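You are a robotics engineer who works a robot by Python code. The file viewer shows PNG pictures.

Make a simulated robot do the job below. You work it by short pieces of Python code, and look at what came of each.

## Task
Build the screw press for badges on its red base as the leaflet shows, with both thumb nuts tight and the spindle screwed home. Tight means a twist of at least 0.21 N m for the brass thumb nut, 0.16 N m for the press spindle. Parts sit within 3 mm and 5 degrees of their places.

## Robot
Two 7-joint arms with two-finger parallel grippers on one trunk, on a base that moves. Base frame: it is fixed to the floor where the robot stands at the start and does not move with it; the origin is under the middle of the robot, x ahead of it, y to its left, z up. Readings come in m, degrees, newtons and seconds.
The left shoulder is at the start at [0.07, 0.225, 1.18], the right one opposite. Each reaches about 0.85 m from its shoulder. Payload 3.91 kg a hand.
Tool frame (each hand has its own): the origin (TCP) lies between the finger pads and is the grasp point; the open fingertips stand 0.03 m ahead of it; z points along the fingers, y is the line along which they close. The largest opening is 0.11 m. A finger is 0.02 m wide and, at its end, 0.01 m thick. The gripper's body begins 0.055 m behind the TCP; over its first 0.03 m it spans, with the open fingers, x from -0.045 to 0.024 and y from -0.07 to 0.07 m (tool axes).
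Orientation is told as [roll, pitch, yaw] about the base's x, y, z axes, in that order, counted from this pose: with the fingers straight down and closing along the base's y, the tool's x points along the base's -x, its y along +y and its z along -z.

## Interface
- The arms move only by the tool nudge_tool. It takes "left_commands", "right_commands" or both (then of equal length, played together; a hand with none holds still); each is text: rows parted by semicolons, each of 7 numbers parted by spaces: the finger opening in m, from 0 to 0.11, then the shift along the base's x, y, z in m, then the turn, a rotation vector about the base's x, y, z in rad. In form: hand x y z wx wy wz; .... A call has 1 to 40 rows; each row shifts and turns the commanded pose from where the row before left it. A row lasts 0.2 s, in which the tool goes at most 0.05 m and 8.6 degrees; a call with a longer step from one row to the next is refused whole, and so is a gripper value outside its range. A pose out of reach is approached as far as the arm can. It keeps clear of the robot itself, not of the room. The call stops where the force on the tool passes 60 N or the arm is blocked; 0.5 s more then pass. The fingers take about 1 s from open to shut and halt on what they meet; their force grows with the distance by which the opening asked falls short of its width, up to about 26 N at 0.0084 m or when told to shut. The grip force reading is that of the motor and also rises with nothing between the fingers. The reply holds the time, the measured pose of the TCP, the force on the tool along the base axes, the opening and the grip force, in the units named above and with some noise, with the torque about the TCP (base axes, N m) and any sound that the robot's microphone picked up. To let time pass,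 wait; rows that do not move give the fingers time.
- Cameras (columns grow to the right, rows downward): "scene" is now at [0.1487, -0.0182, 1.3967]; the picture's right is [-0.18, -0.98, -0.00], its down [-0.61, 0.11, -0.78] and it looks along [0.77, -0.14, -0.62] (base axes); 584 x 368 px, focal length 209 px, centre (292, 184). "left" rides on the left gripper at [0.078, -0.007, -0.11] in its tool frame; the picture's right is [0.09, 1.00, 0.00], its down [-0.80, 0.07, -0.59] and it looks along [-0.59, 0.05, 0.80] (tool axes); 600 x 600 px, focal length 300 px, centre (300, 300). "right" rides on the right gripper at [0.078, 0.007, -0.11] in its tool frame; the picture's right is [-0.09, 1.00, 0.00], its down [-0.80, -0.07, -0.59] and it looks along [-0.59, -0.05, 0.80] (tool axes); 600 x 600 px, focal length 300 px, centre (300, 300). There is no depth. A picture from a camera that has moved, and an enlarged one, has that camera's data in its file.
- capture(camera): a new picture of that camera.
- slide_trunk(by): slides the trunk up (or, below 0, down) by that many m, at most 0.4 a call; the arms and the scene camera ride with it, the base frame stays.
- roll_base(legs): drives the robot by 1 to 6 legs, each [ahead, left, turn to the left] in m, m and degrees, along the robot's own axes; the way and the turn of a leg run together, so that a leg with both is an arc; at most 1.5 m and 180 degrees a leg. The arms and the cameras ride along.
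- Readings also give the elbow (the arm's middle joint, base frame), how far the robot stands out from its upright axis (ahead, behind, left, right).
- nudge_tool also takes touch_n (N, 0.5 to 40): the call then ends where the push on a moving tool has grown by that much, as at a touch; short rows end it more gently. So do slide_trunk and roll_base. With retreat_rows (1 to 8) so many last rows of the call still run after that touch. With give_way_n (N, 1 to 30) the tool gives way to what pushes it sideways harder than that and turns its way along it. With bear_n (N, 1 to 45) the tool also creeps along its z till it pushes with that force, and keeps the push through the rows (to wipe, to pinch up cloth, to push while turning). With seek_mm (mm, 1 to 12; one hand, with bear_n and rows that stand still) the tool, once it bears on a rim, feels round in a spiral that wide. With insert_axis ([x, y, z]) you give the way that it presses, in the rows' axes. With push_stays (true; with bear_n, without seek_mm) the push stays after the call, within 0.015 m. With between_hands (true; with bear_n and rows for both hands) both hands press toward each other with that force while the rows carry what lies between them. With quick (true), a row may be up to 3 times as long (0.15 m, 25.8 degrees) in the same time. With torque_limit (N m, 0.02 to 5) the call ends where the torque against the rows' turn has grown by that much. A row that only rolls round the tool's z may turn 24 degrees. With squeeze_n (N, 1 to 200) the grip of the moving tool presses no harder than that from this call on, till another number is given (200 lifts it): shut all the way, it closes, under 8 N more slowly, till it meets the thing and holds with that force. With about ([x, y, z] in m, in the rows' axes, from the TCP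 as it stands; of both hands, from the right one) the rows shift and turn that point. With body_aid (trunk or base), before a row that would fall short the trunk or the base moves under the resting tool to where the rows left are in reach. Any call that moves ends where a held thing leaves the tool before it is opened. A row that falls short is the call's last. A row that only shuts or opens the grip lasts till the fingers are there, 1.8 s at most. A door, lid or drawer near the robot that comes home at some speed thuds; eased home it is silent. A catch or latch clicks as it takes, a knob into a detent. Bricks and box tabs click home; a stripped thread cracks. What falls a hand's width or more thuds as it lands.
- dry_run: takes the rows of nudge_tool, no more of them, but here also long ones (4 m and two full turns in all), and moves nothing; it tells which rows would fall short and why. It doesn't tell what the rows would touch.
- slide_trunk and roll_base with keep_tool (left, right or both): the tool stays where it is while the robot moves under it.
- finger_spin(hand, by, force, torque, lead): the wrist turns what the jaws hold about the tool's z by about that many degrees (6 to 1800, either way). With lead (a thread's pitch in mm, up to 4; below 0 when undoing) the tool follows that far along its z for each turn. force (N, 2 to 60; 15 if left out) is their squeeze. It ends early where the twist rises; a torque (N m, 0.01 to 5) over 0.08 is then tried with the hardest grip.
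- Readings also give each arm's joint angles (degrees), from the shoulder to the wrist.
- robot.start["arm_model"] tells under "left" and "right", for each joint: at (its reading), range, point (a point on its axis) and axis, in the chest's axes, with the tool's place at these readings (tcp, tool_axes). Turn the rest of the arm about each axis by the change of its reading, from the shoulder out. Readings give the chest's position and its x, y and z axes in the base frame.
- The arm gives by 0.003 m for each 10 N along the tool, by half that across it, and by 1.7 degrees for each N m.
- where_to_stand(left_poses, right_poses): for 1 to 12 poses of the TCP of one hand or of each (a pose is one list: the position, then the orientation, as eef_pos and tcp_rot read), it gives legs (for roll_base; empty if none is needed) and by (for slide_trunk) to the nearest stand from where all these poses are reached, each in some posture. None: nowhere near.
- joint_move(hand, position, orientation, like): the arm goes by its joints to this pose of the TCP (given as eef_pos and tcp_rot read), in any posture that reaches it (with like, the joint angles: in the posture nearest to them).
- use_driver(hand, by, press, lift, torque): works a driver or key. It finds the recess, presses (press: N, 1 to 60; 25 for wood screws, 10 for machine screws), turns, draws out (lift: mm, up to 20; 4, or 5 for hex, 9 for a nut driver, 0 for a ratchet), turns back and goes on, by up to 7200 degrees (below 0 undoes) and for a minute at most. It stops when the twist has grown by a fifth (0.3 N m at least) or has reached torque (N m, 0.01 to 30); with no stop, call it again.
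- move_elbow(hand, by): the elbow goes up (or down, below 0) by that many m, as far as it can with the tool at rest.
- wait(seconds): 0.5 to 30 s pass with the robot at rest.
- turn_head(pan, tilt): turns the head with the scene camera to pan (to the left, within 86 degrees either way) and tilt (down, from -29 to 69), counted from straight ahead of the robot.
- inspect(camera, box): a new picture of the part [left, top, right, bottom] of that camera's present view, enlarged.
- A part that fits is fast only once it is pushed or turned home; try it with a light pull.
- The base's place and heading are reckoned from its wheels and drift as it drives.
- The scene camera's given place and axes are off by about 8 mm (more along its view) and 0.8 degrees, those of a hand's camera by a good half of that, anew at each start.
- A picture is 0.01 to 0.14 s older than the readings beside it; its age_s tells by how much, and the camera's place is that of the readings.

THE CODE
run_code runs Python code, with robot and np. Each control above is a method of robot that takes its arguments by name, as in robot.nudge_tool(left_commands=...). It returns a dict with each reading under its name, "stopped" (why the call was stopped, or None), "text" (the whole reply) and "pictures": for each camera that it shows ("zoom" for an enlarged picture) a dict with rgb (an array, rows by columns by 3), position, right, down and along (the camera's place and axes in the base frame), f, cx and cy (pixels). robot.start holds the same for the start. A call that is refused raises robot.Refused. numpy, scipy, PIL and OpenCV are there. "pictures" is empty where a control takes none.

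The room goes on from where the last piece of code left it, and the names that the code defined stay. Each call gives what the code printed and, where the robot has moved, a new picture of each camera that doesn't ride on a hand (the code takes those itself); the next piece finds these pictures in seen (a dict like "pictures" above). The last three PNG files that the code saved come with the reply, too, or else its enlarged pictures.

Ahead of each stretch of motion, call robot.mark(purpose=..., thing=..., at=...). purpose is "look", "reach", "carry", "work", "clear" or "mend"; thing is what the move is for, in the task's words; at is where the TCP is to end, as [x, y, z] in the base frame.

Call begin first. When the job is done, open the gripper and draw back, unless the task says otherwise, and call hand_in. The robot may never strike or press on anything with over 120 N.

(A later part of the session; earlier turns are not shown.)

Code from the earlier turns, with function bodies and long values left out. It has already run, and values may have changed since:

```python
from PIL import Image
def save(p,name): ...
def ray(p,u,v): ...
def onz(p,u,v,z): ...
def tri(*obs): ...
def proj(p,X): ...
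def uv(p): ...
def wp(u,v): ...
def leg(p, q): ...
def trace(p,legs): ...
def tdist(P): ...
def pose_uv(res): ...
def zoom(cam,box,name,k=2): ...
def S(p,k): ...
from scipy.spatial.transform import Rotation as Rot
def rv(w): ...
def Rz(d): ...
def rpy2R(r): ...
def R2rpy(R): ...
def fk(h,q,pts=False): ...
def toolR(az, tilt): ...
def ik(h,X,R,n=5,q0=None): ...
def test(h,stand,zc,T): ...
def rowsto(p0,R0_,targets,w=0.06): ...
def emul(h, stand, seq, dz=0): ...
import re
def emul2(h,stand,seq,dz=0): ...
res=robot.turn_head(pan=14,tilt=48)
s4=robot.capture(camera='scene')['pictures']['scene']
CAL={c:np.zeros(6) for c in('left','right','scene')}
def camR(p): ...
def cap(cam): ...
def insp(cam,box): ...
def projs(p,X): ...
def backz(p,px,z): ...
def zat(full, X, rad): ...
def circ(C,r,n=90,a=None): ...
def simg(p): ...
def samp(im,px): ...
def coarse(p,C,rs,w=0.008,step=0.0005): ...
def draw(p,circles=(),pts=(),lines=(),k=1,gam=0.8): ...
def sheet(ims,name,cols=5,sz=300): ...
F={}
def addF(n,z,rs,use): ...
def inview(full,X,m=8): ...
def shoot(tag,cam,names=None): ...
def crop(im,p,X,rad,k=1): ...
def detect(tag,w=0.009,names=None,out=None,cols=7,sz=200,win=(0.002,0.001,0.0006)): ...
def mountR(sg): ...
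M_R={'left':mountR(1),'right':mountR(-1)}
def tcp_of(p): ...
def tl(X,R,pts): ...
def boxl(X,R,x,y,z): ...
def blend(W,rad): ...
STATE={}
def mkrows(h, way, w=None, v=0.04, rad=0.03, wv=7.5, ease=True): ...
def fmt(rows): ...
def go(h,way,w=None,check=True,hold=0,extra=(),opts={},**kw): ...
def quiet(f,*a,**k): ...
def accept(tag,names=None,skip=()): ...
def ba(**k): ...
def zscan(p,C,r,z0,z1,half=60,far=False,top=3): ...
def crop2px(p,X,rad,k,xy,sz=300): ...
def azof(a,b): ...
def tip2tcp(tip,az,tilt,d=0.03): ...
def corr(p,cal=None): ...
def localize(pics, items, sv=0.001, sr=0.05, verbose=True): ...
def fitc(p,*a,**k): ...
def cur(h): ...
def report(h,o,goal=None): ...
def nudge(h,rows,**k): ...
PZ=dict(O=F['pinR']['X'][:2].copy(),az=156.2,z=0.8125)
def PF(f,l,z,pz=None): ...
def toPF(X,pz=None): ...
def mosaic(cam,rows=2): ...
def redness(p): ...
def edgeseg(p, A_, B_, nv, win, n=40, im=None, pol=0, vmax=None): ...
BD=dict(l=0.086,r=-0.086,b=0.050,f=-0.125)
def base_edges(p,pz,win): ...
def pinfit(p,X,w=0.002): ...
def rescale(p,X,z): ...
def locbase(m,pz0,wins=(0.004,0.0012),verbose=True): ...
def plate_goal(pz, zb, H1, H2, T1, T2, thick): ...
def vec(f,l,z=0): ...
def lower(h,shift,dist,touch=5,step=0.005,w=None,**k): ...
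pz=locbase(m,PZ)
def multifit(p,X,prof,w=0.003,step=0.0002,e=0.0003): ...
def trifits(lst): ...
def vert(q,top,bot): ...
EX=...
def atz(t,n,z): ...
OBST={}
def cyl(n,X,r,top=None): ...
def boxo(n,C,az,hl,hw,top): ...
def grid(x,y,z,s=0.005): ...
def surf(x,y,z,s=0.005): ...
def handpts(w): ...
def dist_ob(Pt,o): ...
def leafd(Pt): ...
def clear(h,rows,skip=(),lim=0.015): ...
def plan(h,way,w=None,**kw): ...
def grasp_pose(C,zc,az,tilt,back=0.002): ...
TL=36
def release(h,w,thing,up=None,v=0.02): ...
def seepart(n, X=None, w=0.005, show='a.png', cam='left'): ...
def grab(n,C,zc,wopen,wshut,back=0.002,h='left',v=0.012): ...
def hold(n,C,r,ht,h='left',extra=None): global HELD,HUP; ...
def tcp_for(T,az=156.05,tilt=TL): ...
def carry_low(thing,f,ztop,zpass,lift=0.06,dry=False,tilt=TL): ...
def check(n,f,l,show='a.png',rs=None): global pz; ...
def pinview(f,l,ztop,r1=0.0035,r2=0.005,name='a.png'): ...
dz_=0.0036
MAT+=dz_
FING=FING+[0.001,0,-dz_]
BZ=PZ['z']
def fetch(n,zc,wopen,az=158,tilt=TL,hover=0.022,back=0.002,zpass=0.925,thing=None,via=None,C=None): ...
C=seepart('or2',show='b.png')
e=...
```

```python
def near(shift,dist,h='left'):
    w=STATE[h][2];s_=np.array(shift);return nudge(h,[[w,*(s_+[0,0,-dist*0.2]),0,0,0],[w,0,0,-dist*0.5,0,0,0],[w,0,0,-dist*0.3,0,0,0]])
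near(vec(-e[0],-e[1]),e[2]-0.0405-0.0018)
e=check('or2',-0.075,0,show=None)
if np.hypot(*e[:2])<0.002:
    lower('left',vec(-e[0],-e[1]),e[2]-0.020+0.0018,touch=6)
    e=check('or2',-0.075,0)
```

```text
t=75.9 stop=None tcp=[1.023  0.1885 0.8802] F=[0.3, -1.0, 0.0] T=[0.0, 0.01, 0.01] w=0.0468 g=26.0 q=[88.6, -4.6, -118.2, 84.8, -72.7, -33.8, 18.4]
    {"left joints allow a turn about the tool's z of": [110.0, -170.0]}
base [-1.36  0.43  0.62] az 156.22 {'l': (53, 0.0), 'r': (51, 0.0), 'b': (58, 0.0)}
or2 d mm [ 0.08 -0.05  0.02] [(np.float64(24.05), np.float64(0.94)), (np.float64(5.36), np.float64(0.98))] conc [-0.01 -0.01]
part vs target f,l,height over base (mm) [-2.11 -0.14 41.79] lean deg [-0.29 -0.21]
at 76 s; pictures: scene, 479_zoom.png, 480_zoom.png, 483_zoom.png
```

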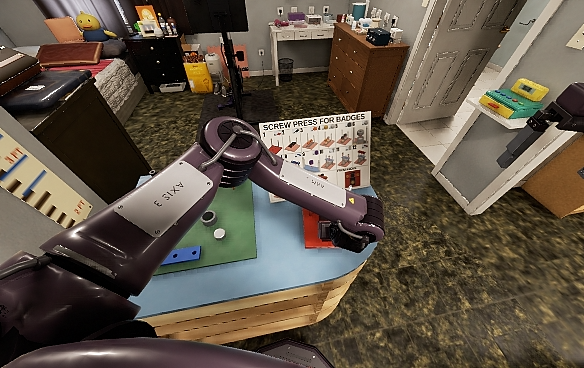

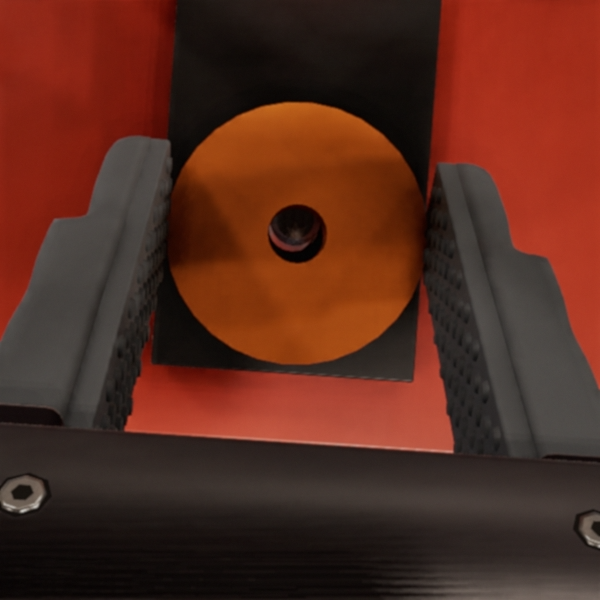

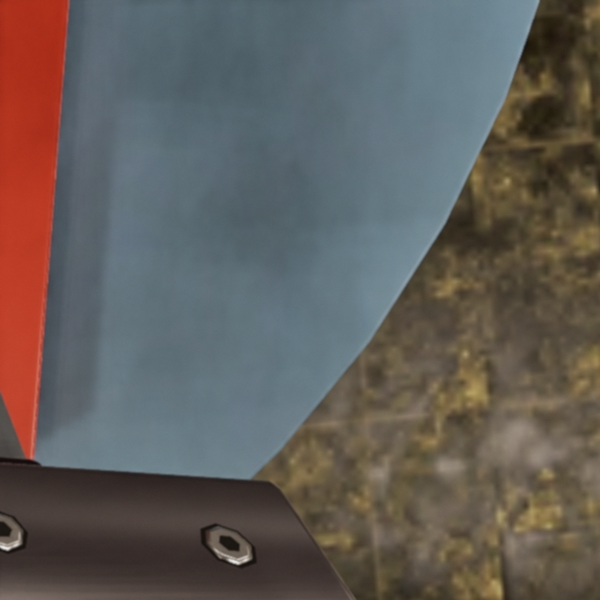

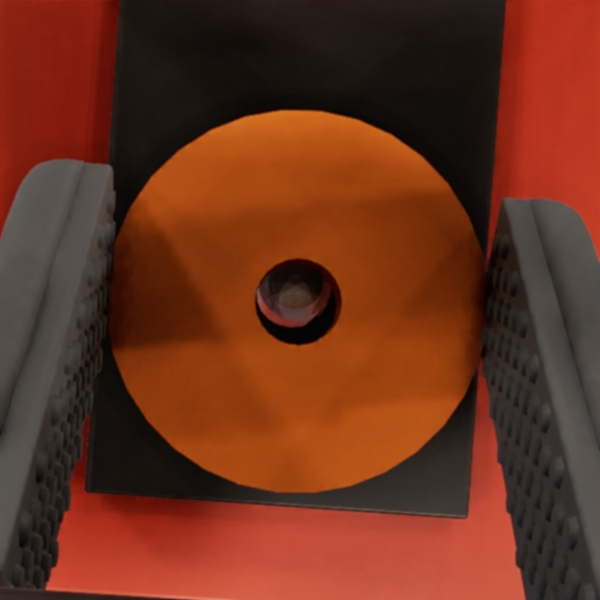

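```python
CMD={}
def truepose(h='left'):
    X,R=cur(h);return X-np.r_[pz['O']-PZ['O'],pz['z']-PZ['z']],R
CMD['left']=list(truepose());CMD['right']=list(cur('right'))
def track(h,rows,o,gain):
    X,R=cur(h);C,CR=CMD[h]
    for r_ in rows: C=C+np.array(r_[1:4]);CR=rv(np.array(r_[4:7]))@CR
    Fo=np.linalg.norm(o[h+'_ft_force'])
    if o['stopped']:
        C=np.array([C[0],C[1],X[2]]) if np.hypot(*(C-X)[:2])<0.004 else X;CR=R if np.linalg.norm(Rot.from_matrix(R@CR.T).as_rotvec())>0.02 else CR
    elif Fo<2.5:
        d=X-C;C=C+(gain if np.linalg.norm(d)<0.005 else 1)*d;dr=Rot.from_matrix(R@CR.T).as_rotvec();CR=rv(dr*(0.3 if np.linalg.norm(dr)<0.02 else 1))@CR
    CMD[h]=[C,CR];print('   meas-cmd mm',np.round((X-C)*1000,1))
def nudge(h,rows,**k):
    o=robot.nudge_tool(**{h+'_commands':fmt(rows)},**k);a,t,_=STATE[h];STATE[h]=(a,t,rows[-1][0]);report(h,o);track(h,rows,o,0.2);return o
_mk=mkrows
def mkrows(h,way,w=None,rel=False,**kw):
    global cur
    if rel: return _mk(h,way,w,**kw)
    c0=cur;cur=lambda hh:CMD[hh]
    try: return _mk(h,way,w,**kw)
    finally: cur=c0
def go(h,way,w=None,check=True,hold=0,extra=(),opts={},**kw):
    rows,g=mkrows(h,way,w,**kw);rows=rows+list(extra)+[[(extra[-1][0] if extra else g[5]),0,0,0,0,0,0]]*hold
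    if check:
        t=robot.dry_run(**{h+'_commands':fmt(rows)})['text']
        if 'every row is in reach' not in t: raise RuntimeError(t)
    o=robot.nudge_tool(**{h+'_commands':fmt(rows)},**opts);STATE[h]=(g[3],g[4],rows[-1][0]);report(h,o,g);track(h,rows,o,0.05);return o
def report(h,o,goal=None):
    global res;res=o;X,R=cur(h)
    s_=f"t={o['time_s']} stop={o['stopped'] and o['stopped'][:60]} tcp={X} "
    if goal is not None: s_+=f"rot_err={np.round(np.degrees(Rot.from_matrix(R@toolR(goal[3],goal[4]).T).as_rotvec()),2)} "
    print(s_+f"F={o[h+'_ft_force']} T={o[h+'_ft_torque']} w={o[h+'_width']} g={o[h+'_finger_force']} q={np.round(o[h+'_joint angles']).astype(int).tolist()}")
    known=('stopped','text','time_s','pictures','trunk travel left (down, up)','robot x, y, heading','stands out','chest position','chest axes','head pan, tilt')
    ex={k:v for k,v in o.items() if k not in known and not re.match(r'(left|right)[_ ](eef_pos|tcp_rot|ft_force|ft_torque|width|finger_force|joint angles|elbow|mean force|joints allow.*)$',k) and not k.startswith('stopped in')}
    if ex: print('   ',ex)
lower('left',vec(-e[0],-e[1]),e[2]-0.020+0.0018,touch=6)
e=check('or2',-0.075,0)
```

```text
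t=77.9 stop=stopped in row 6 (left hand): the force on the tool changed  tcp=[1.0204 0.1891 0.8566] F=[-1.1, 1.1, 0.6] T=[0.01, 0.01, -0.03] w=0.0468 g=26.0 q=[86, -5, -120, 82, -70, -35, 16]
   meas-cmd mm [ 0.5 -1.2  0. ]
   moved mm [ -2.6   0.5 -23.7]
base [-1.59  0.33 -1.  ] az 156.25 {'l': (51, 0.01), 'r': (49, 0.01), 'b': (58, -0.0)}
or2 d mm [ 0.08 -0.06  0.17] [(np.float64(24.07), np.float64(0.96)), (np.float64(5.71), np.float64(0.74))] conc [ 0.5 -0.8]
part vs target f,l,height over base (mm) [ 0.74  0.51 19.91] lean deg [-0.45 -0.04]
at 78 s; pictures: scene, a.png
```

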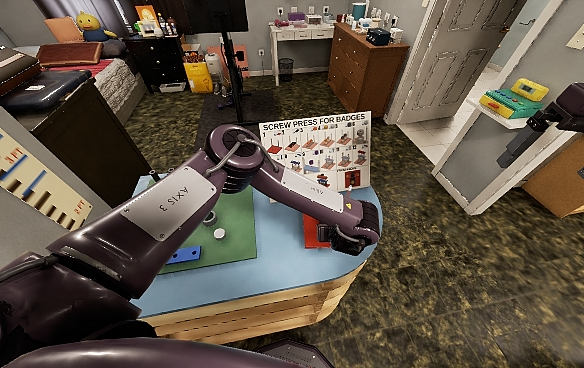

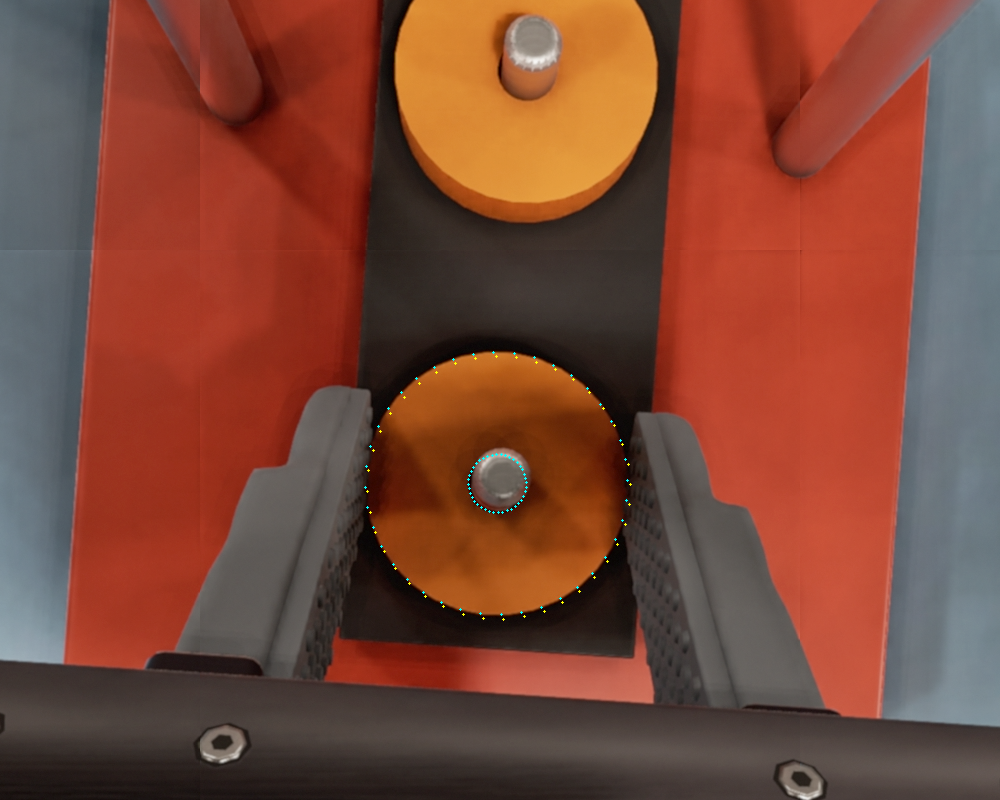

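```python
T_=PF(-0.075,0,pz['z']+0.0305,pz);p=zat(cap('left'),T_,0.012);o=fitc(p,T_,0.0035,(0.0012,0.0006,0.0003));o2=fitc(p,T_-[0,0,0.0015],0.005,(0.0008,0.0004))
print(toPF(o['C'],pz)*1000,o['r'],o['fr'],toPF(o2['C'],pz)*1000,o2['r'],o2['fr']);FP=toPF(o['C'],pz)[:2]
Image.fromarray(draw(p,[(o['C'],o['r']),(o2['C'],o2['r'])])).save('b.png')
cyl('stackFd',PF(-0.075,0,BZ+0.020),0.024)
release('left',0.060,'orange disc',vec(-0.004,0,0.028))
def seedie(n,X=None,w=0.005,show='a.png'):
    X=F[n]['X'] if X is None else X;full=cap('left');p=zat(full,X,0.025);C=multifit(p,X,[(0.017,0),(0.019,-0.002)],w,0.0004)
    o=fitc(p,C-[0,0,0.002],0.019,(0.0008,0.0005));o1=fitc(p,C,0.0168,(0.0006,0.0004));print(n,'d mm',np.round((o['C']+[0,0,0.002]-X)*1000,2),o['r'],o['fr'],np.round((o1['C']-X)*1000,2),o1['r'],o1['fr'])
    if show: Image.fromarray(np.hstack([full['rgb'],draw(p,[(o['C'],o['r']),(o1['C'],o1['r'])])])).save(show)
    return o,o1
fetch('steel',MAT+0.003,0.056,az=158,thing='steel die',hover=0.025,via=[(*PF(-0.10,0.06,0.915),156.05,TL,0.058)])
o,o1=seedie('steel')
```

```text
[-74.9385   0.2564 846.3046] 0.004378359658152295 0.8111111111111111 [-74.6932   0.4326 844.8046] 0.005031878777601943 0.8222222222222222
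t=79.6 stop=None tcp=[1.0257 0.1866 0.8859] F=[0.5, 0.2, 0.9] T=[0.01, 0.0, 0.0] w=0.06 g=0.0 q=[89, -4, -117, 86, -74, -34, 19]
   meas-cmd mm [ 1.7 -1.6  1. ]
near {'steel': (12.1, 12)}
t=82.7 stop=None tcp=[ 0.8688 -0.1543  0.8649] rot_err=[ 0.2  -0.23 -0.27] F=[-0.7, 0.0, 0.1] T=[0.0, -0.01, 0.0] w=0.057 g=0.1 q=[85, 84, -128, 126, -19, -49, -60]
   meas-cmd mm [ 1.6 -4.3 -1. ]
steel d mm [-0.07 -1.01  0.  ] 0.01897195322520422 0.9555555555555556 [-0.51 -0.89  0.  ] 0.016857229105343405 0.9
at 83 s; pictures: scene, b.png, a.png
```

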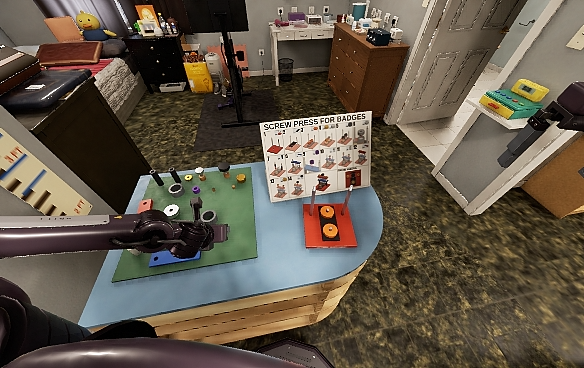

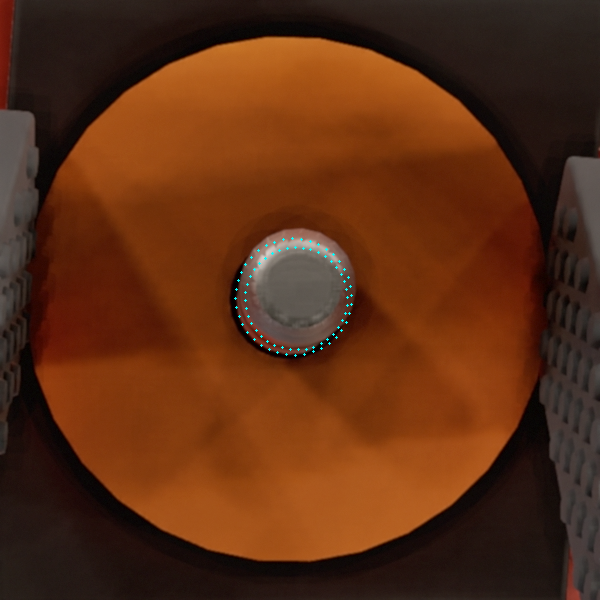

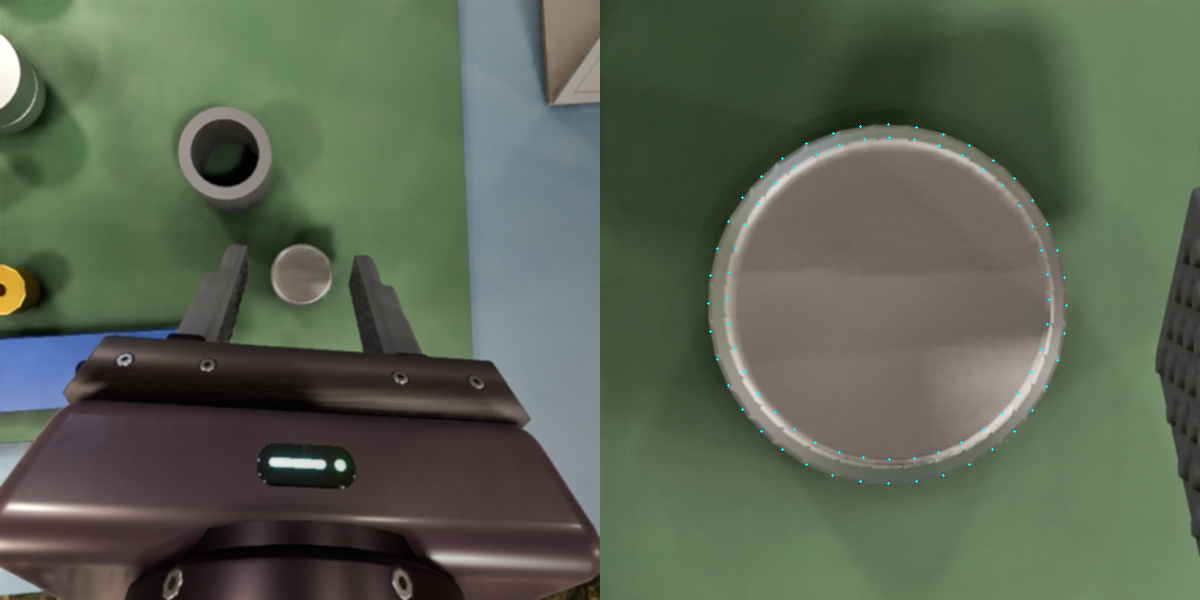

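```python
CH=0.0018;BD.update(l=0.085,r=-0.085,b=0.0505,f=-0.1245)
_locbase=locbase
def locbase(m,pz0,wins=(0.004,0.0012),verbose=True):
    a=dict(pz0);a['z']-=CH;r_=_locbase(m,a,wins,False);r_['z']+=CH
    if verbose: print('base',np.round(toPF(np.r_[r_['O'],r_['z']-PZ['z']])*1000,2),'az',round(r_['az'],2))
    return r_
def seepart(n,X=None,w=0.005,show='a.png',cam='left'):
    f=F[n];X=f['X'] if X is None else X;full=cap(cam);p=zat(full,X,f['rs'][0]+0.006);dz=np.array([0,0,f.get('ch',0)])
    C=coarse(p,X-dz,f['rs'],w) if w else X-dz;fs=[fitc(p,C,r,f.get('win',(0.002,0.001,0.0006))) for r in f['rs']];o=fs[0];q=corr(p)
    z=q['position'][2]-(q['position'][2]-o['C'][2])*f['rs'][0]/o['r'];C=rescale(p,o['C'],z)+dz
    print(n,'d mm',np.round((C-X)*1000,2),[(round(float(k['r'])*1000,2),round(float(k['fr']),2)) for k in fs if k],'conc',np.round((fs[0]['C']-(fs[-1] or fs[0])['C'])[:2]*1000,2))
    if show: Image.fromarray(np.hstack([full['rgb'],draw(p,[(C-dz,r) for r in f['rs']])])).save(show)
    return C
for n in('steel','brass'): F[n].update(ch=0.002,win=(0.0012,0.0007,0.0005))
def grab(n,C,zc,wopen,wshut,back=0.002,h='left',v=0.012,mix=0.5):
    az,tilt,_=STATE[h];G=grasp_pose(C,zc,az,tilt,back);X,R=cur(h);G=G-mix*(CMD[h][0]-X)*np.array([1,1,0.5]);dz=X[2]-G[2]
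    rows,g=mkrows(h,[(*(G+[0,0,dz*0.5]),az,tilt,wopen),(*G,az,tilt,wopen)],v=v,rad=0.005,rel=True)
    for r_ in rows: r_[4:]=[0,0,0]
    print('near',{k:(float(a),b) for k,(a,b) in clear(h,rows,lim=0.006).items()},'asked',np.round((G-X)*1000,1))
    o=nudge(h,rows+[[wshut,0,0,0,0,0,0],[wshut,0,0,0,0,0,0]]);print('   went',np.round((cur(h)[0]-X)*1000,1),'vs grasp',np.round((cur(h)[0]-grasp_pose(C,zc,az,tilt,back))*1000,1));return o
C=seepart('steel',show=None)
grab('steel',C,C[2]-0.020+0.003,0.056,0.026)
C=seepart('steel');hold('steel',C,0.019,0.020)
```

```text
steel d mm [-0.09 -0.99 -0.33] [(18.97, 0.96)] conc [0. 0.]
near {'mat': (2.8, 3)} asked [ -1.    1.4 -24. ]
t=85.4 stop=None tcp=[ 0.8669 -0.1507  0.8438] F=[-0.5, -1.4, 1.5] T=[-0.05, -0.05, -0.01] w=0.0375 g=25.6 q=[82, 80, -129, 122, -14, -48, -60]
   meas-cmd mm [ 0.6 -1.7  1.5]
   went [ -1.9   3.6 -21.1] vs grasp [-0.1  0.1  2.7]
steel d mm [-0.05 -0.83  1.72] [(19.2, 0.98)] conc [0. 0.]
held [ 0.24  0.07 17.95]
at 85 s; pictures: scene, a.png
```

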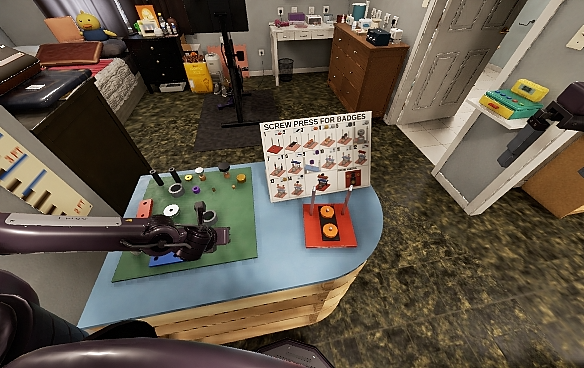

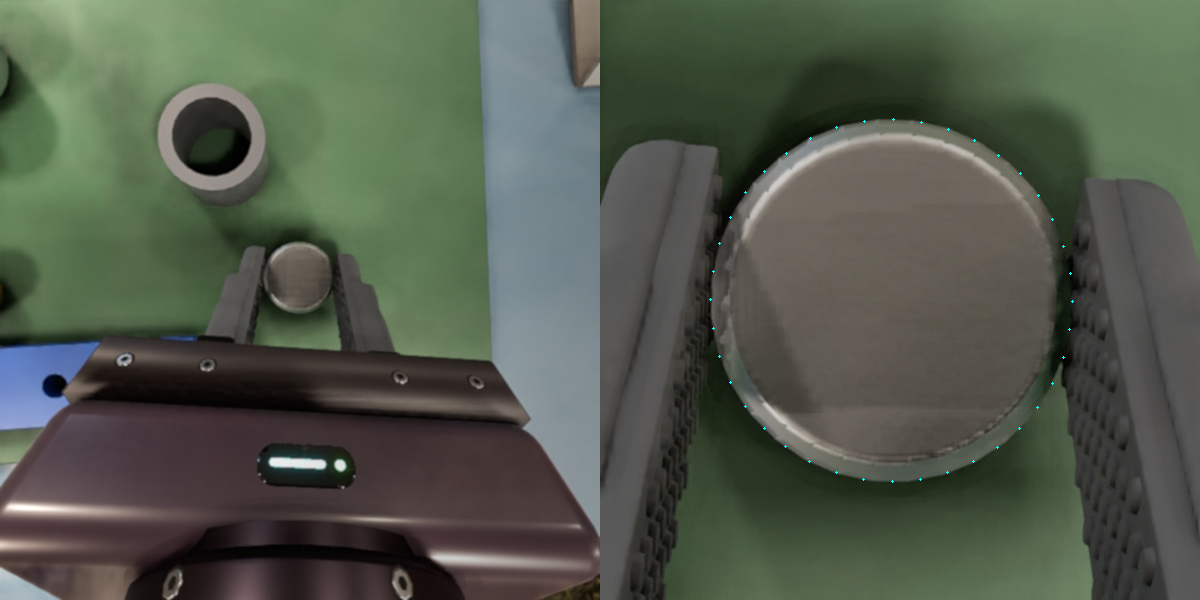

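```python
def approach(n,f,l,hgt,mix=0.6,show=None):
    # short settling move to the height hgt (part's top over the base), then a look
    e=check(n,f,l,show=None);X,R=truepose();d=mix*(CMD['left'][0]-X);print('   cmd-true',np.round((CMD['left'][0]-X)*1000,1))
    near(vec(-e[0],-e[1])-d*[1,1,0],e[2]-hgt+0.5*d[2]);e=check(n,f,l,show=show)
    X,R=truepose();print('   cmd-true',np.round((CMD['left'][0]-X)*1000,1));CMD['left'][0]=CMD['left'][0]+0.7*(X-CMD['left'][0]);return e
carry_low('steel die',0,BZ+0.0305+0.011+0.020,0.895)
e=approach('steel',0,0,0.0305+0.020+0.0025,show='a.png')
```

```text
near {'mat': (6.4, 0)}
t=89.4 stop=None tcp=[0.9515 0.221  0.8938] rot_err=[0.09 0.03 0.13] F=[-0.7, -0.3, -1.6] T=[0.0, 0.0, 0.01] w=0.0375 g=26.2 q=[91, -1, -119, 76, -64, -28, 5]
   meas-cmd mm [0.5 0.5 1. ]
base [ 1.33 -0.28 -0.26] az 156.05
steel d mm [ 0.04  0.03 -0.15] [(18.98, 0.9)] conc [0. 0.]
part vs target f,l,height over base (mm) [-1.59 -0.41 62.71] lean deg [-0.28 -0.14]
   cmd-true [-1.6  0.3 -1.3]
t=90.4 stop=None tcp=[0.9514 0.2199 0.8836] F=[0.6, -0.8, -1.6] T=[-0.02, -0.01, 0.0] w=0.0375 g=26.0 q=[90, -2, -120, 74, -63, -29, 4]
   meas-cmd mm [ 0.8 -0.5  0.1]
base [-0.21 -0.18 -0.54] az 156.06
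steel d mm [ 0.03  0.01 -0.15] [(18.98, 0.91)] conc [0. 0.]
part vs target f,l,height over base (mm) [-0.41  0.54 52.78] lean deg [-0.22 -0.15]
   cmd-true [-0.6  0.6 -0.7]
at 90 s; pictures: scene, a.png
```

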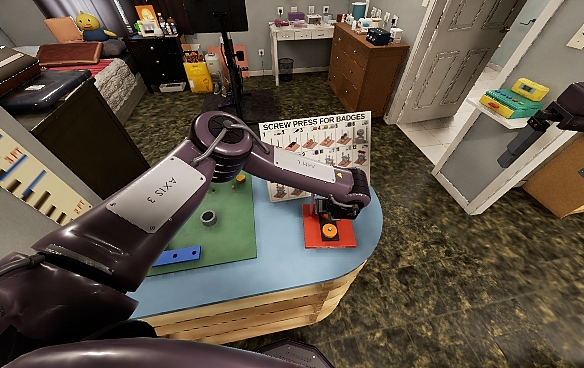

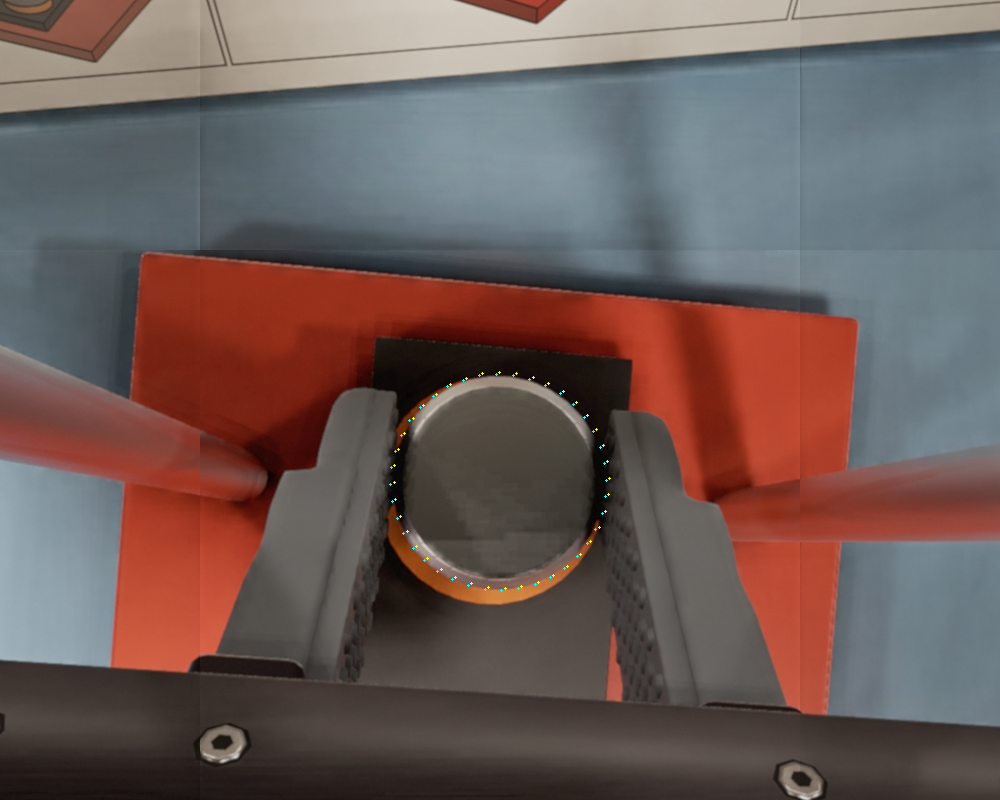

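```python
lower('left',vec(-e[0],-e[1])*0.8,e[2]-0.040+0.002,touch=6)
e=check('steel',0,0)
```

```text
t=92.1 stop=stopped in row 4 (left hand): the force on the tool changed  tcp=[0.9511 0.221  0.8717] F=[1.8, -1.8, -0.5] T=[-0.01, -0.06, 0.04] w=0.0375 g=26.5 q=[88, -2, -121, 73, -62, -29, 3]
   meas-cmd mm [0.2 0.5 0. ]
   moved mm [ -0.3   1.1 -11.9]
base [-0.34 -0.71  0.23] az 156.1
steel d mm [ 0.08 -0.03  0.07] [(19.01, 0.9)] conc [0. 0.]
part vs target f,l,height over base (mm) [ 0.38  0.19 40.32] lean deg [-0.13 -0.06]
at 92 s; pictures: scene, a.png
```

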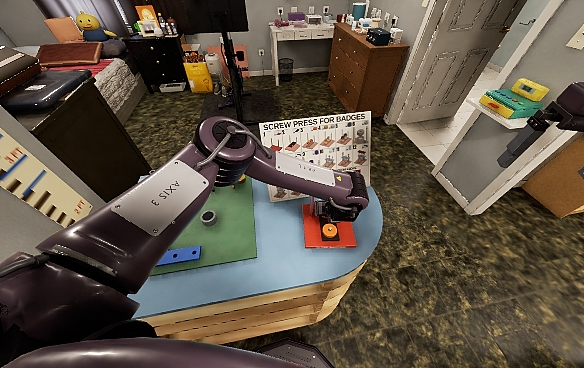

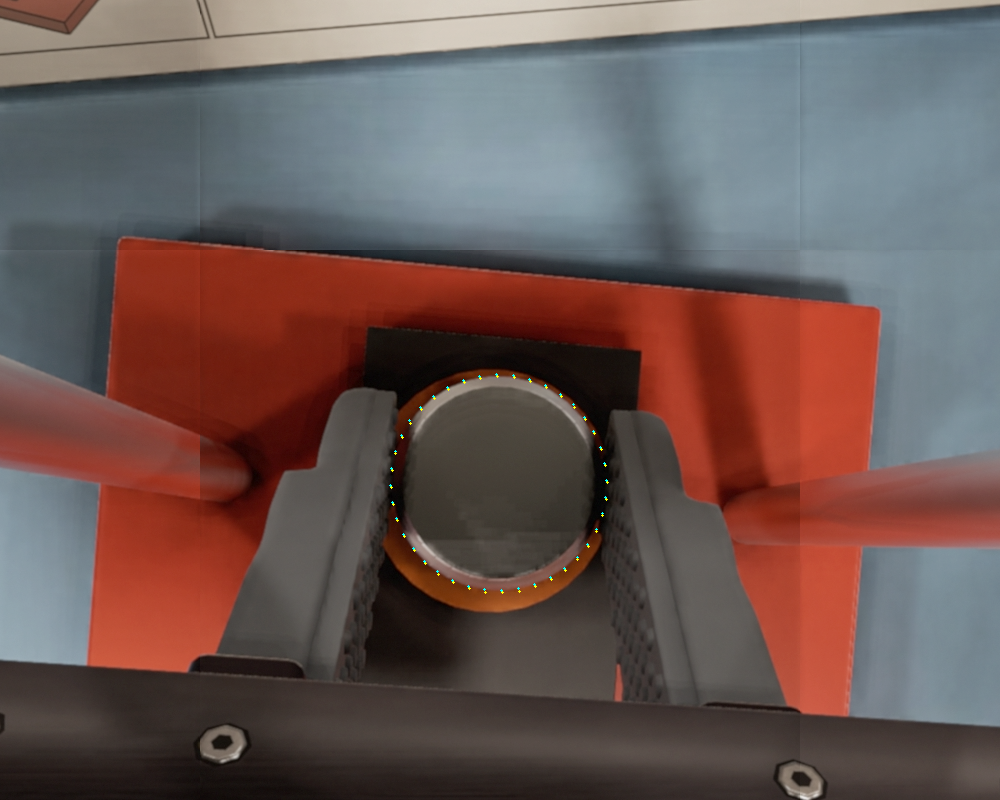

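```python
cyl('stackR',PF(0,0,BZ+0.040),0.019)
release('left',0.052,'steel die',vec(-0.012,0,0.028))
if fetch('brass',MAT+0.003,0.056,az=156,thing='brass die',hover=0.025,zpass=0.935):
    C=seepart('brass')
```

```text
t=93.7 stop=None tcp=[0.9625 0.2168 0.8986] F=[0.0, 0.0, -0.1] T=[0.02, 0.02, 0.0] w=0.0524 g=0.0 q=[91, -1, -118, 78, -66, -29, 6]
   meas-cmd mm [ 0.5  0.9 -0.9]
near {'brass': (10.5, 15), 'spindle': (6.7, 15), 'postL': (14.8, 0)}
t=98.2 stop=None tcp=[ 0.6392 -0.0141  0.8665] rot_err=[ 0.1  -0.17  0.12] F=[-0.1, 0.3, -0.8] T=[0.0, 0.0, 0.01] w=0.0556 g=0.0 q=[87, 45, -122, 70, -31, -16, -48]
   meas-cmd mm [-1.9 -1.5  0.5]
brass d mm [ 0.47 -0.1   0.29] [(19.03, 0.97)] conc [0. 0.]
at 98 s; pictures: scene, a.png
```

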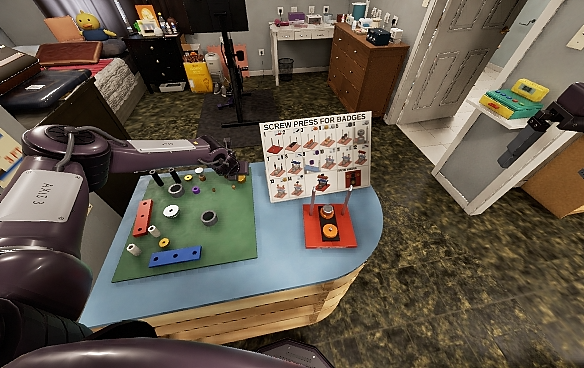

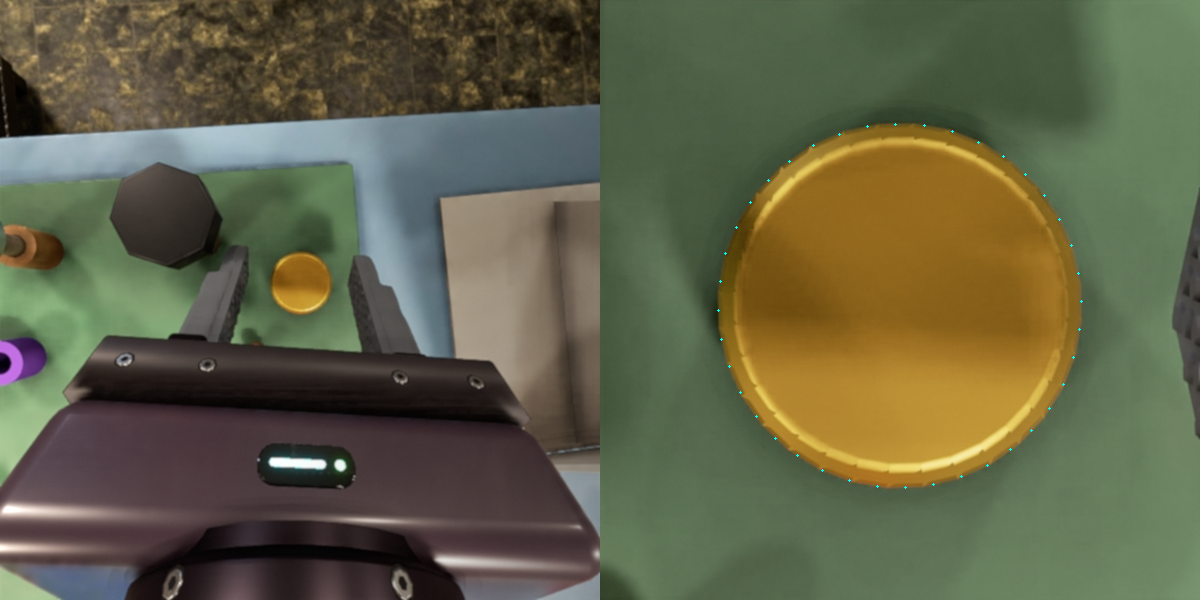

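```python
SP1=zat(cap('left'),EX['spindle'],0.035);save(SP1,'c.png')
grab('brass',C,C[2]-0.020+0.003,0.052,0.026)
C=seepart('brass',show='b.png');hold('brass',C,0.019,0.020)
if res['left_width']>0.034:
    carry_low('brass die',-0.075,BZ+0.0305+0.011+0.020,0.90,lift=0.075)
    e=approach('brass',-0.075,0,0.0305+0.020+0.0025,show='a.png')
```

```text
near {'brass': (5.9, 1), 'spindle': (4.1, 0), 'mat': (3.8, 3)} asked [  1.5   0.7 -24.6]
t=100.2 stop=None tcp=[ 0.6426 -0.0131  0.8402] F=[-0.1, -0.1, 0.0] T=[0.01, 0.03, 0.03] w=0.0374 g=26.1 q=[84, 43, -122, 67, -28, -16, -48]
   meas-cmd mm [-0.  -1.  -0.9]
   went [  3.4   1.  -26.3] vs grasp [ 0.9 -0.5 -1.5]
brass d mm [ 1.5  -0.53  0.28] [(19.03, 0.92)] conc [0. 0.]
held [ 1.32  0.07 16.24]
near {'spindle': (14.7, 1), 'mat': (4.8, 0)}
t=104.8 stop=None tcp=[1.02   0.1895 0.8882] rot_err=[0.08 0.05 0.02] F=[0.4, -0.5, -1.3] T=[-0.02, 0.0, 0.03] w=0.0374 g=26.2 q=[92, -5, -120, 86, -72, -31, 20]
   meas-cmd mm [ 0.5 -0.5 -2.4]
base [ 0.04 -0.38 -0.5 ] az 156.27
brass d mm [ 0.   -0.01 -0.07] [(18.99, 0.91)] conc [0. 0.]
part vs target f,l,height over base (mm) [-0.75  0.92 59.44] lean deg [ 0.23 -0.05]
   cmd-true [-0.4  0.9  1.9]
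t=105.8 stop=None tcp=[1.019  0.1898 0.8825] F=[-0.7, -0.1, -1.1] T=[-0.01, -0.03, 0.01] w=0.0374 g=25.8 q=[91, -5, -120, 85, -71, -31, 19]
   meas-cmd mm [-0.4 -0.7 -0.9]
base [-0.65  0.76 -0.41] az 156.16
brass d mm [-0.   -0.04 -0.01] [(19.0, 0.88)] conc [0. 0.]
part vs target f,l,height over base (mm) [ 1.02 -0.12 53.73] lean deg [ 0.17 -0.11]
   cmd-true [ 0.7 -0.2  0.4]
at 106 s; pictures: scene, c.png, b.png, a.png
```

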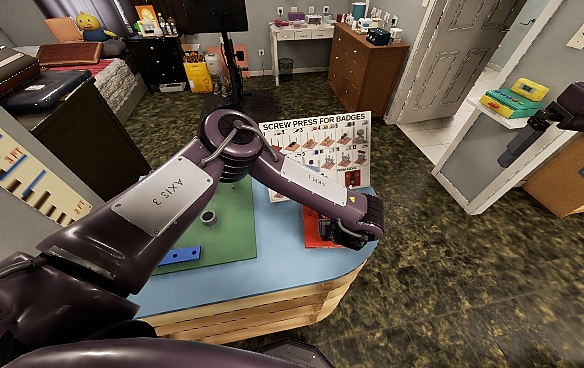

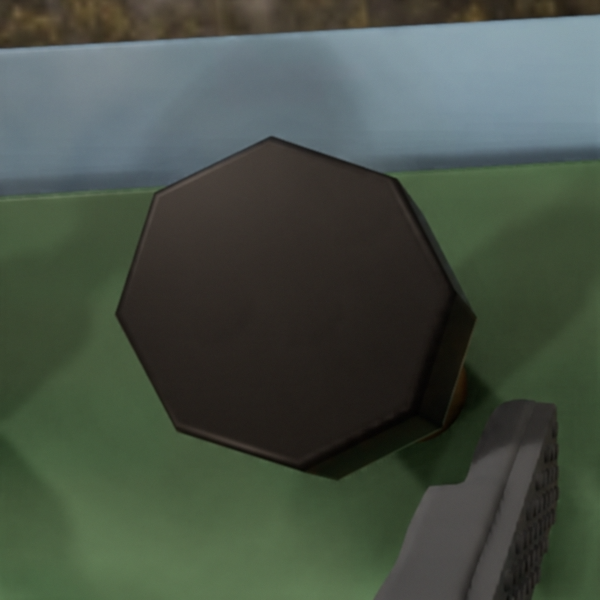

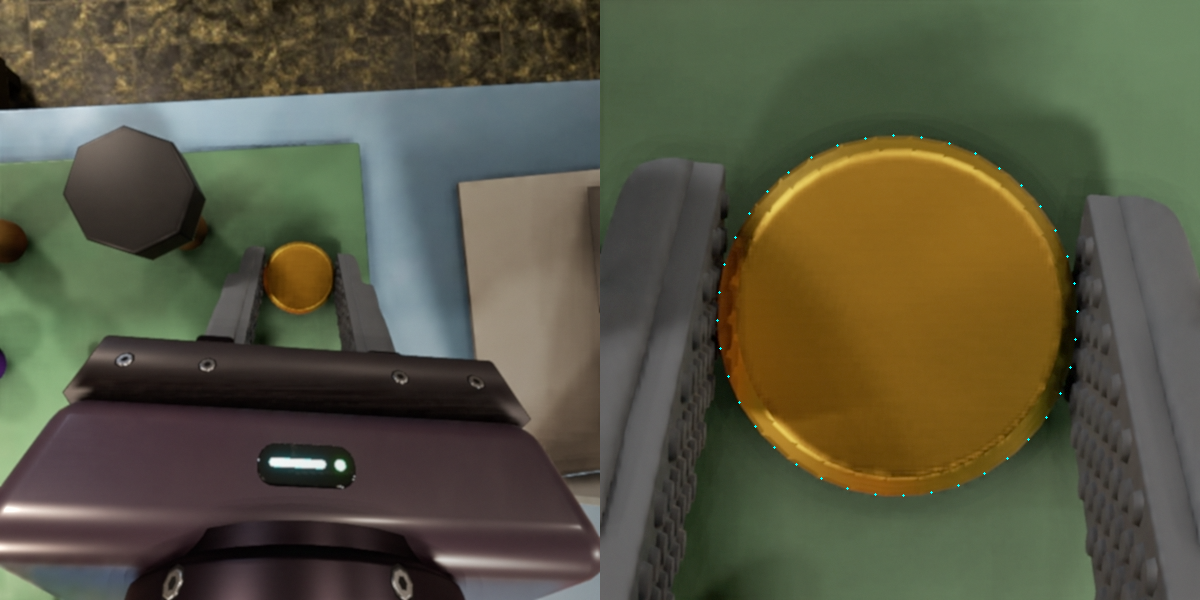

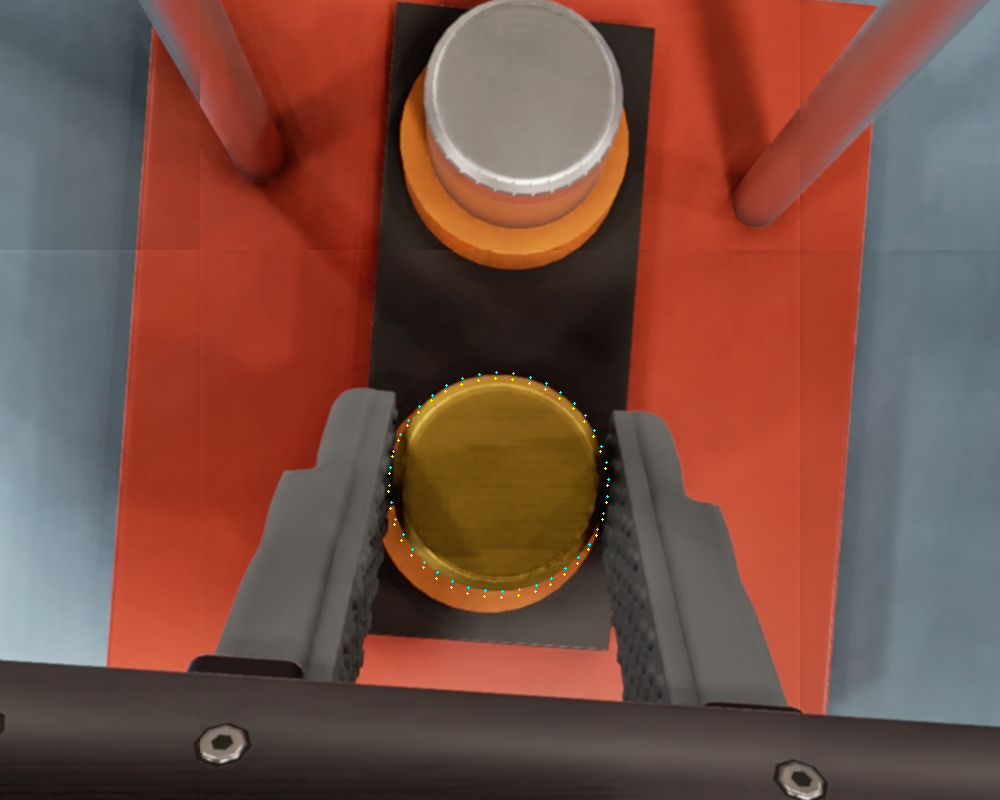

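```python
lower('left',vec(-e[0],-e[1])*0.8,e[2]-0.040+0.002,touch=6)
e=check('brass',-0.075,0)
```

```text
t=107.3 stop=None tcp=[1.02   0.1915 0.8698] F=[0.0, -0.3, -0.5] T=[0.0, 0.01, 0.02] w=0.0374 g=25.8 q=[89, -6, -122, 84, -69, -32, 19]
   meas-cmd mm [0.3 1.  2. ]
   moved mm [  1.    1.7 -12.7]
base [-0.65 -1.42  0.75] az 156.33
brass d mm [-1.79 -0.72 -0.23] [(18.97, 0.62)] conc [0. 0.]
part vs target f,l,height over base (mm) [ 2.14  1.65 39.66] lean deg [ 0.18 -0.  ]
at 107 s; pictures: scene, a.png
```

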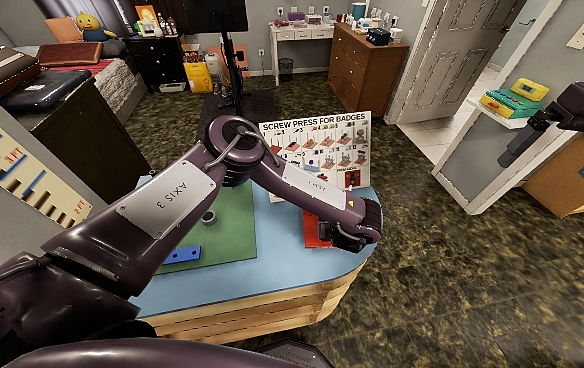

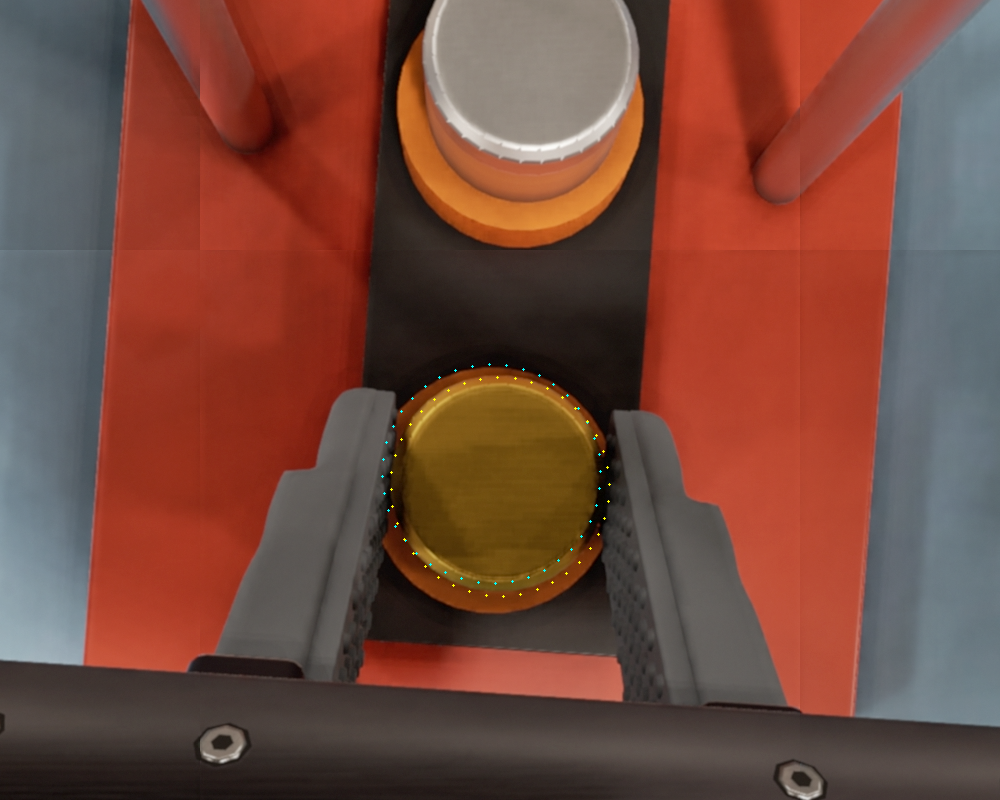

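```python
cyl('stackF',PF(-0.075,0,BZ+0.040),0.019)
release('left',0.052,'brass die',vec(-0.004,0,0.028))
if fetch('ring1',MAT+0.005,0.070,az=158,thing='die ring',hover=0.030,back=0.003,via=[(*PF(-0.10,0.06,0.925),156.05,TL,0.058)]):
    C=seepart('ring1')
```

```text
t=109.1 stop=None tcp=[1.0224 0.1867 0.8958] F=[1.0, 0.2, -0.2] T=[-0.03, 0.0, 0.02] w=0.0517 g=0.0 q=[92, -5, -119, 88, -73, -31, 21]
   meas-cmd mm [-0.8 -1.7 -0. ]
near {'ring1': (9.9, 13), 'stackF': (10.5, 0)}
t=113.2 stop=None tcp=[ 0.7882 -0.1724  0.8743] rot_err=[ 0.04 -0.04 -0.07] F=[-0.7, -0.3, 0.9] T=[-0.02, -0.01, -0.02] w=0.0698 g=0.0 q=[90, 85, -126, 115, -24, -36, -62]
   meas-cmd mm [-1.1 -1.2  1.3]
ring1 d mm [0.25 0.76 0.01] [(26.0, 1.0), (19.35, 1.0)] conc [-0.01 -0.01]
at 113 s; pictures: scene, a.png
```

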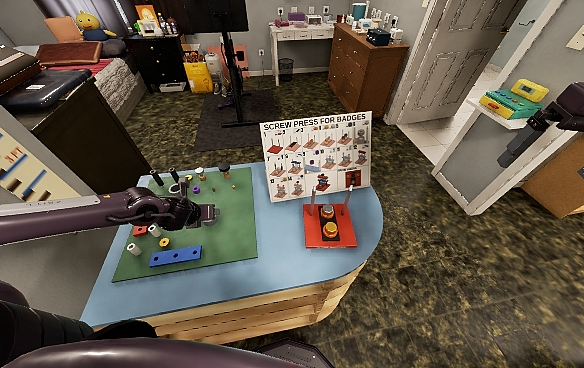

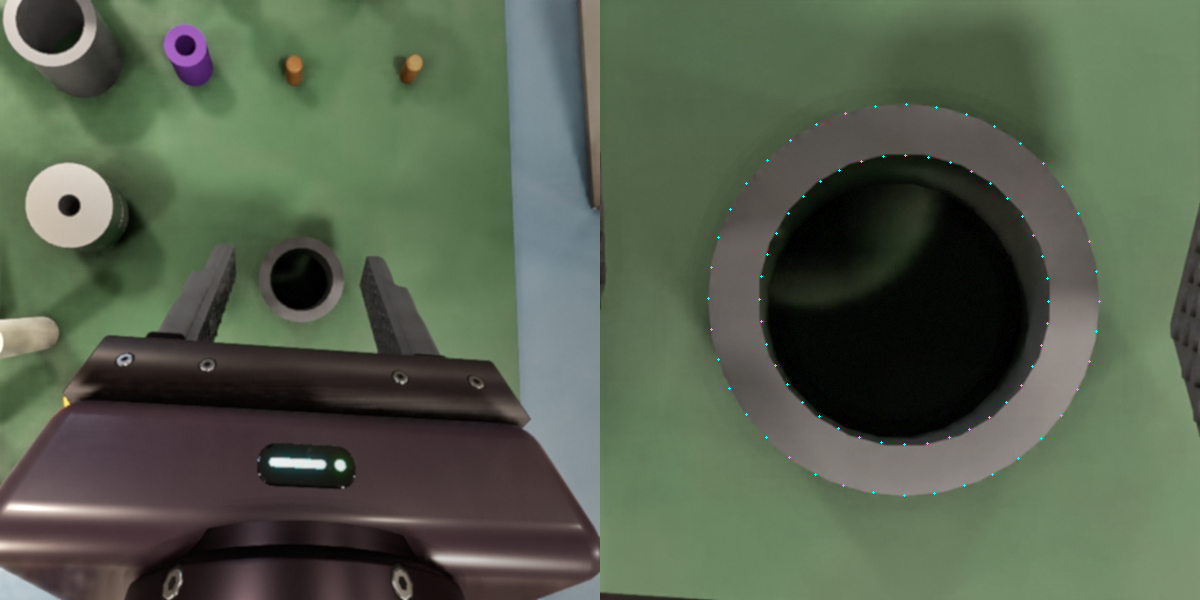

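```python
grab('ring1',C,C[2]-0.028+0.005,0.070,0.040,back=0.003)
C=seepart('ring1',show='b.png');hold('ring1',C,0.026,0.028)
if res['left_width']>0.047:
    carry_low('die ring',0,BZ+0.0403+0.010+0.028,0.91,lift=0.06)
    e=approach('ring1',0,0,0.0403+0.028+0.002,show='a.png')
```

```text
near {'mat': (5.6, 4)} asked [  0.9   1.4 -30.7]
t=115.5 stop=None tcp=[ 0.7905 -0.1699  0.8421] F=[-0.5, -0.2, 0.5] T=[-0.02, 0.01, 0.01] w=0.0512 g=25.9 q=[81, 81, -122, 112, -18, -37, -63]
   meas-cmd mm [ 0.3 -0.  -0.1]
   went [  2.3   2.5 -32.2] vs grasp [ 0.9  0.6 -1.1]
ring1 d mm [1.   1.51 0.33] [(26.06, 0.9), (18.96, 0.6)] conc [ 0.4  -0.28]
held [ 6.01  0.1  12.19]
near {'postL': (10.0, 17), 'postR': (10.8, 17), 'stackR': (12.2, 17), 'mat': (4.7, 0)}
t=120.3 stop=None tcp=[0.9546 0.2207 0.9003] rot_err=[-0.31  0.08 -0.02] F=[0.2, 0.1, -2.3] T=[-0.02, -0.02, 0.06] w=0.0512 g=26.0 q=[92, -2, -119, 76, -65, -28, 5]
   meas-cmd mm [ 2.2  0.8 -1. ]
base [-0.67  0.09 -2.39] az 156.07
ring1 d mm [ 0.01 -0.07 -0.05] [(25.99, 0.84), (18.96, 0.57)] conc [ 0.34 -0.26]
part vs target f,l,height over base (mm) [-1.21 -1.69 79.52] lean deg [-0.04 -0.45]
   cmd-true [-1.7 -1.1 -1.3]
t=121.4 stop=None tcp=[0.952  0.2194 0.8924] F=[0.5, 0.1, -1.5] T=[0.02, 0.0, -0.01] w=0.0512 g=26.1 q=[91, -2, -120, 75, -64, -28, 4]
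   meas-cmd mm [ 0.4 -0.1 -0.1]
base [ 0.08 -0.45 -1.26] az 155.97
ring1 d mm [ 0.02 -0.07 -0.  ] [(26.0, 0.88), (18.95, 0.61)] conc [ 0.34 -0.27]
part vs target f,l,height over base (mm) [-0.16  1.08 70.56] lean deg [-0.1  -0.49]
   cmd-true [-0.3  0.6 -1.2]
at 121 s; pictures: scene, b.png, a.png
```

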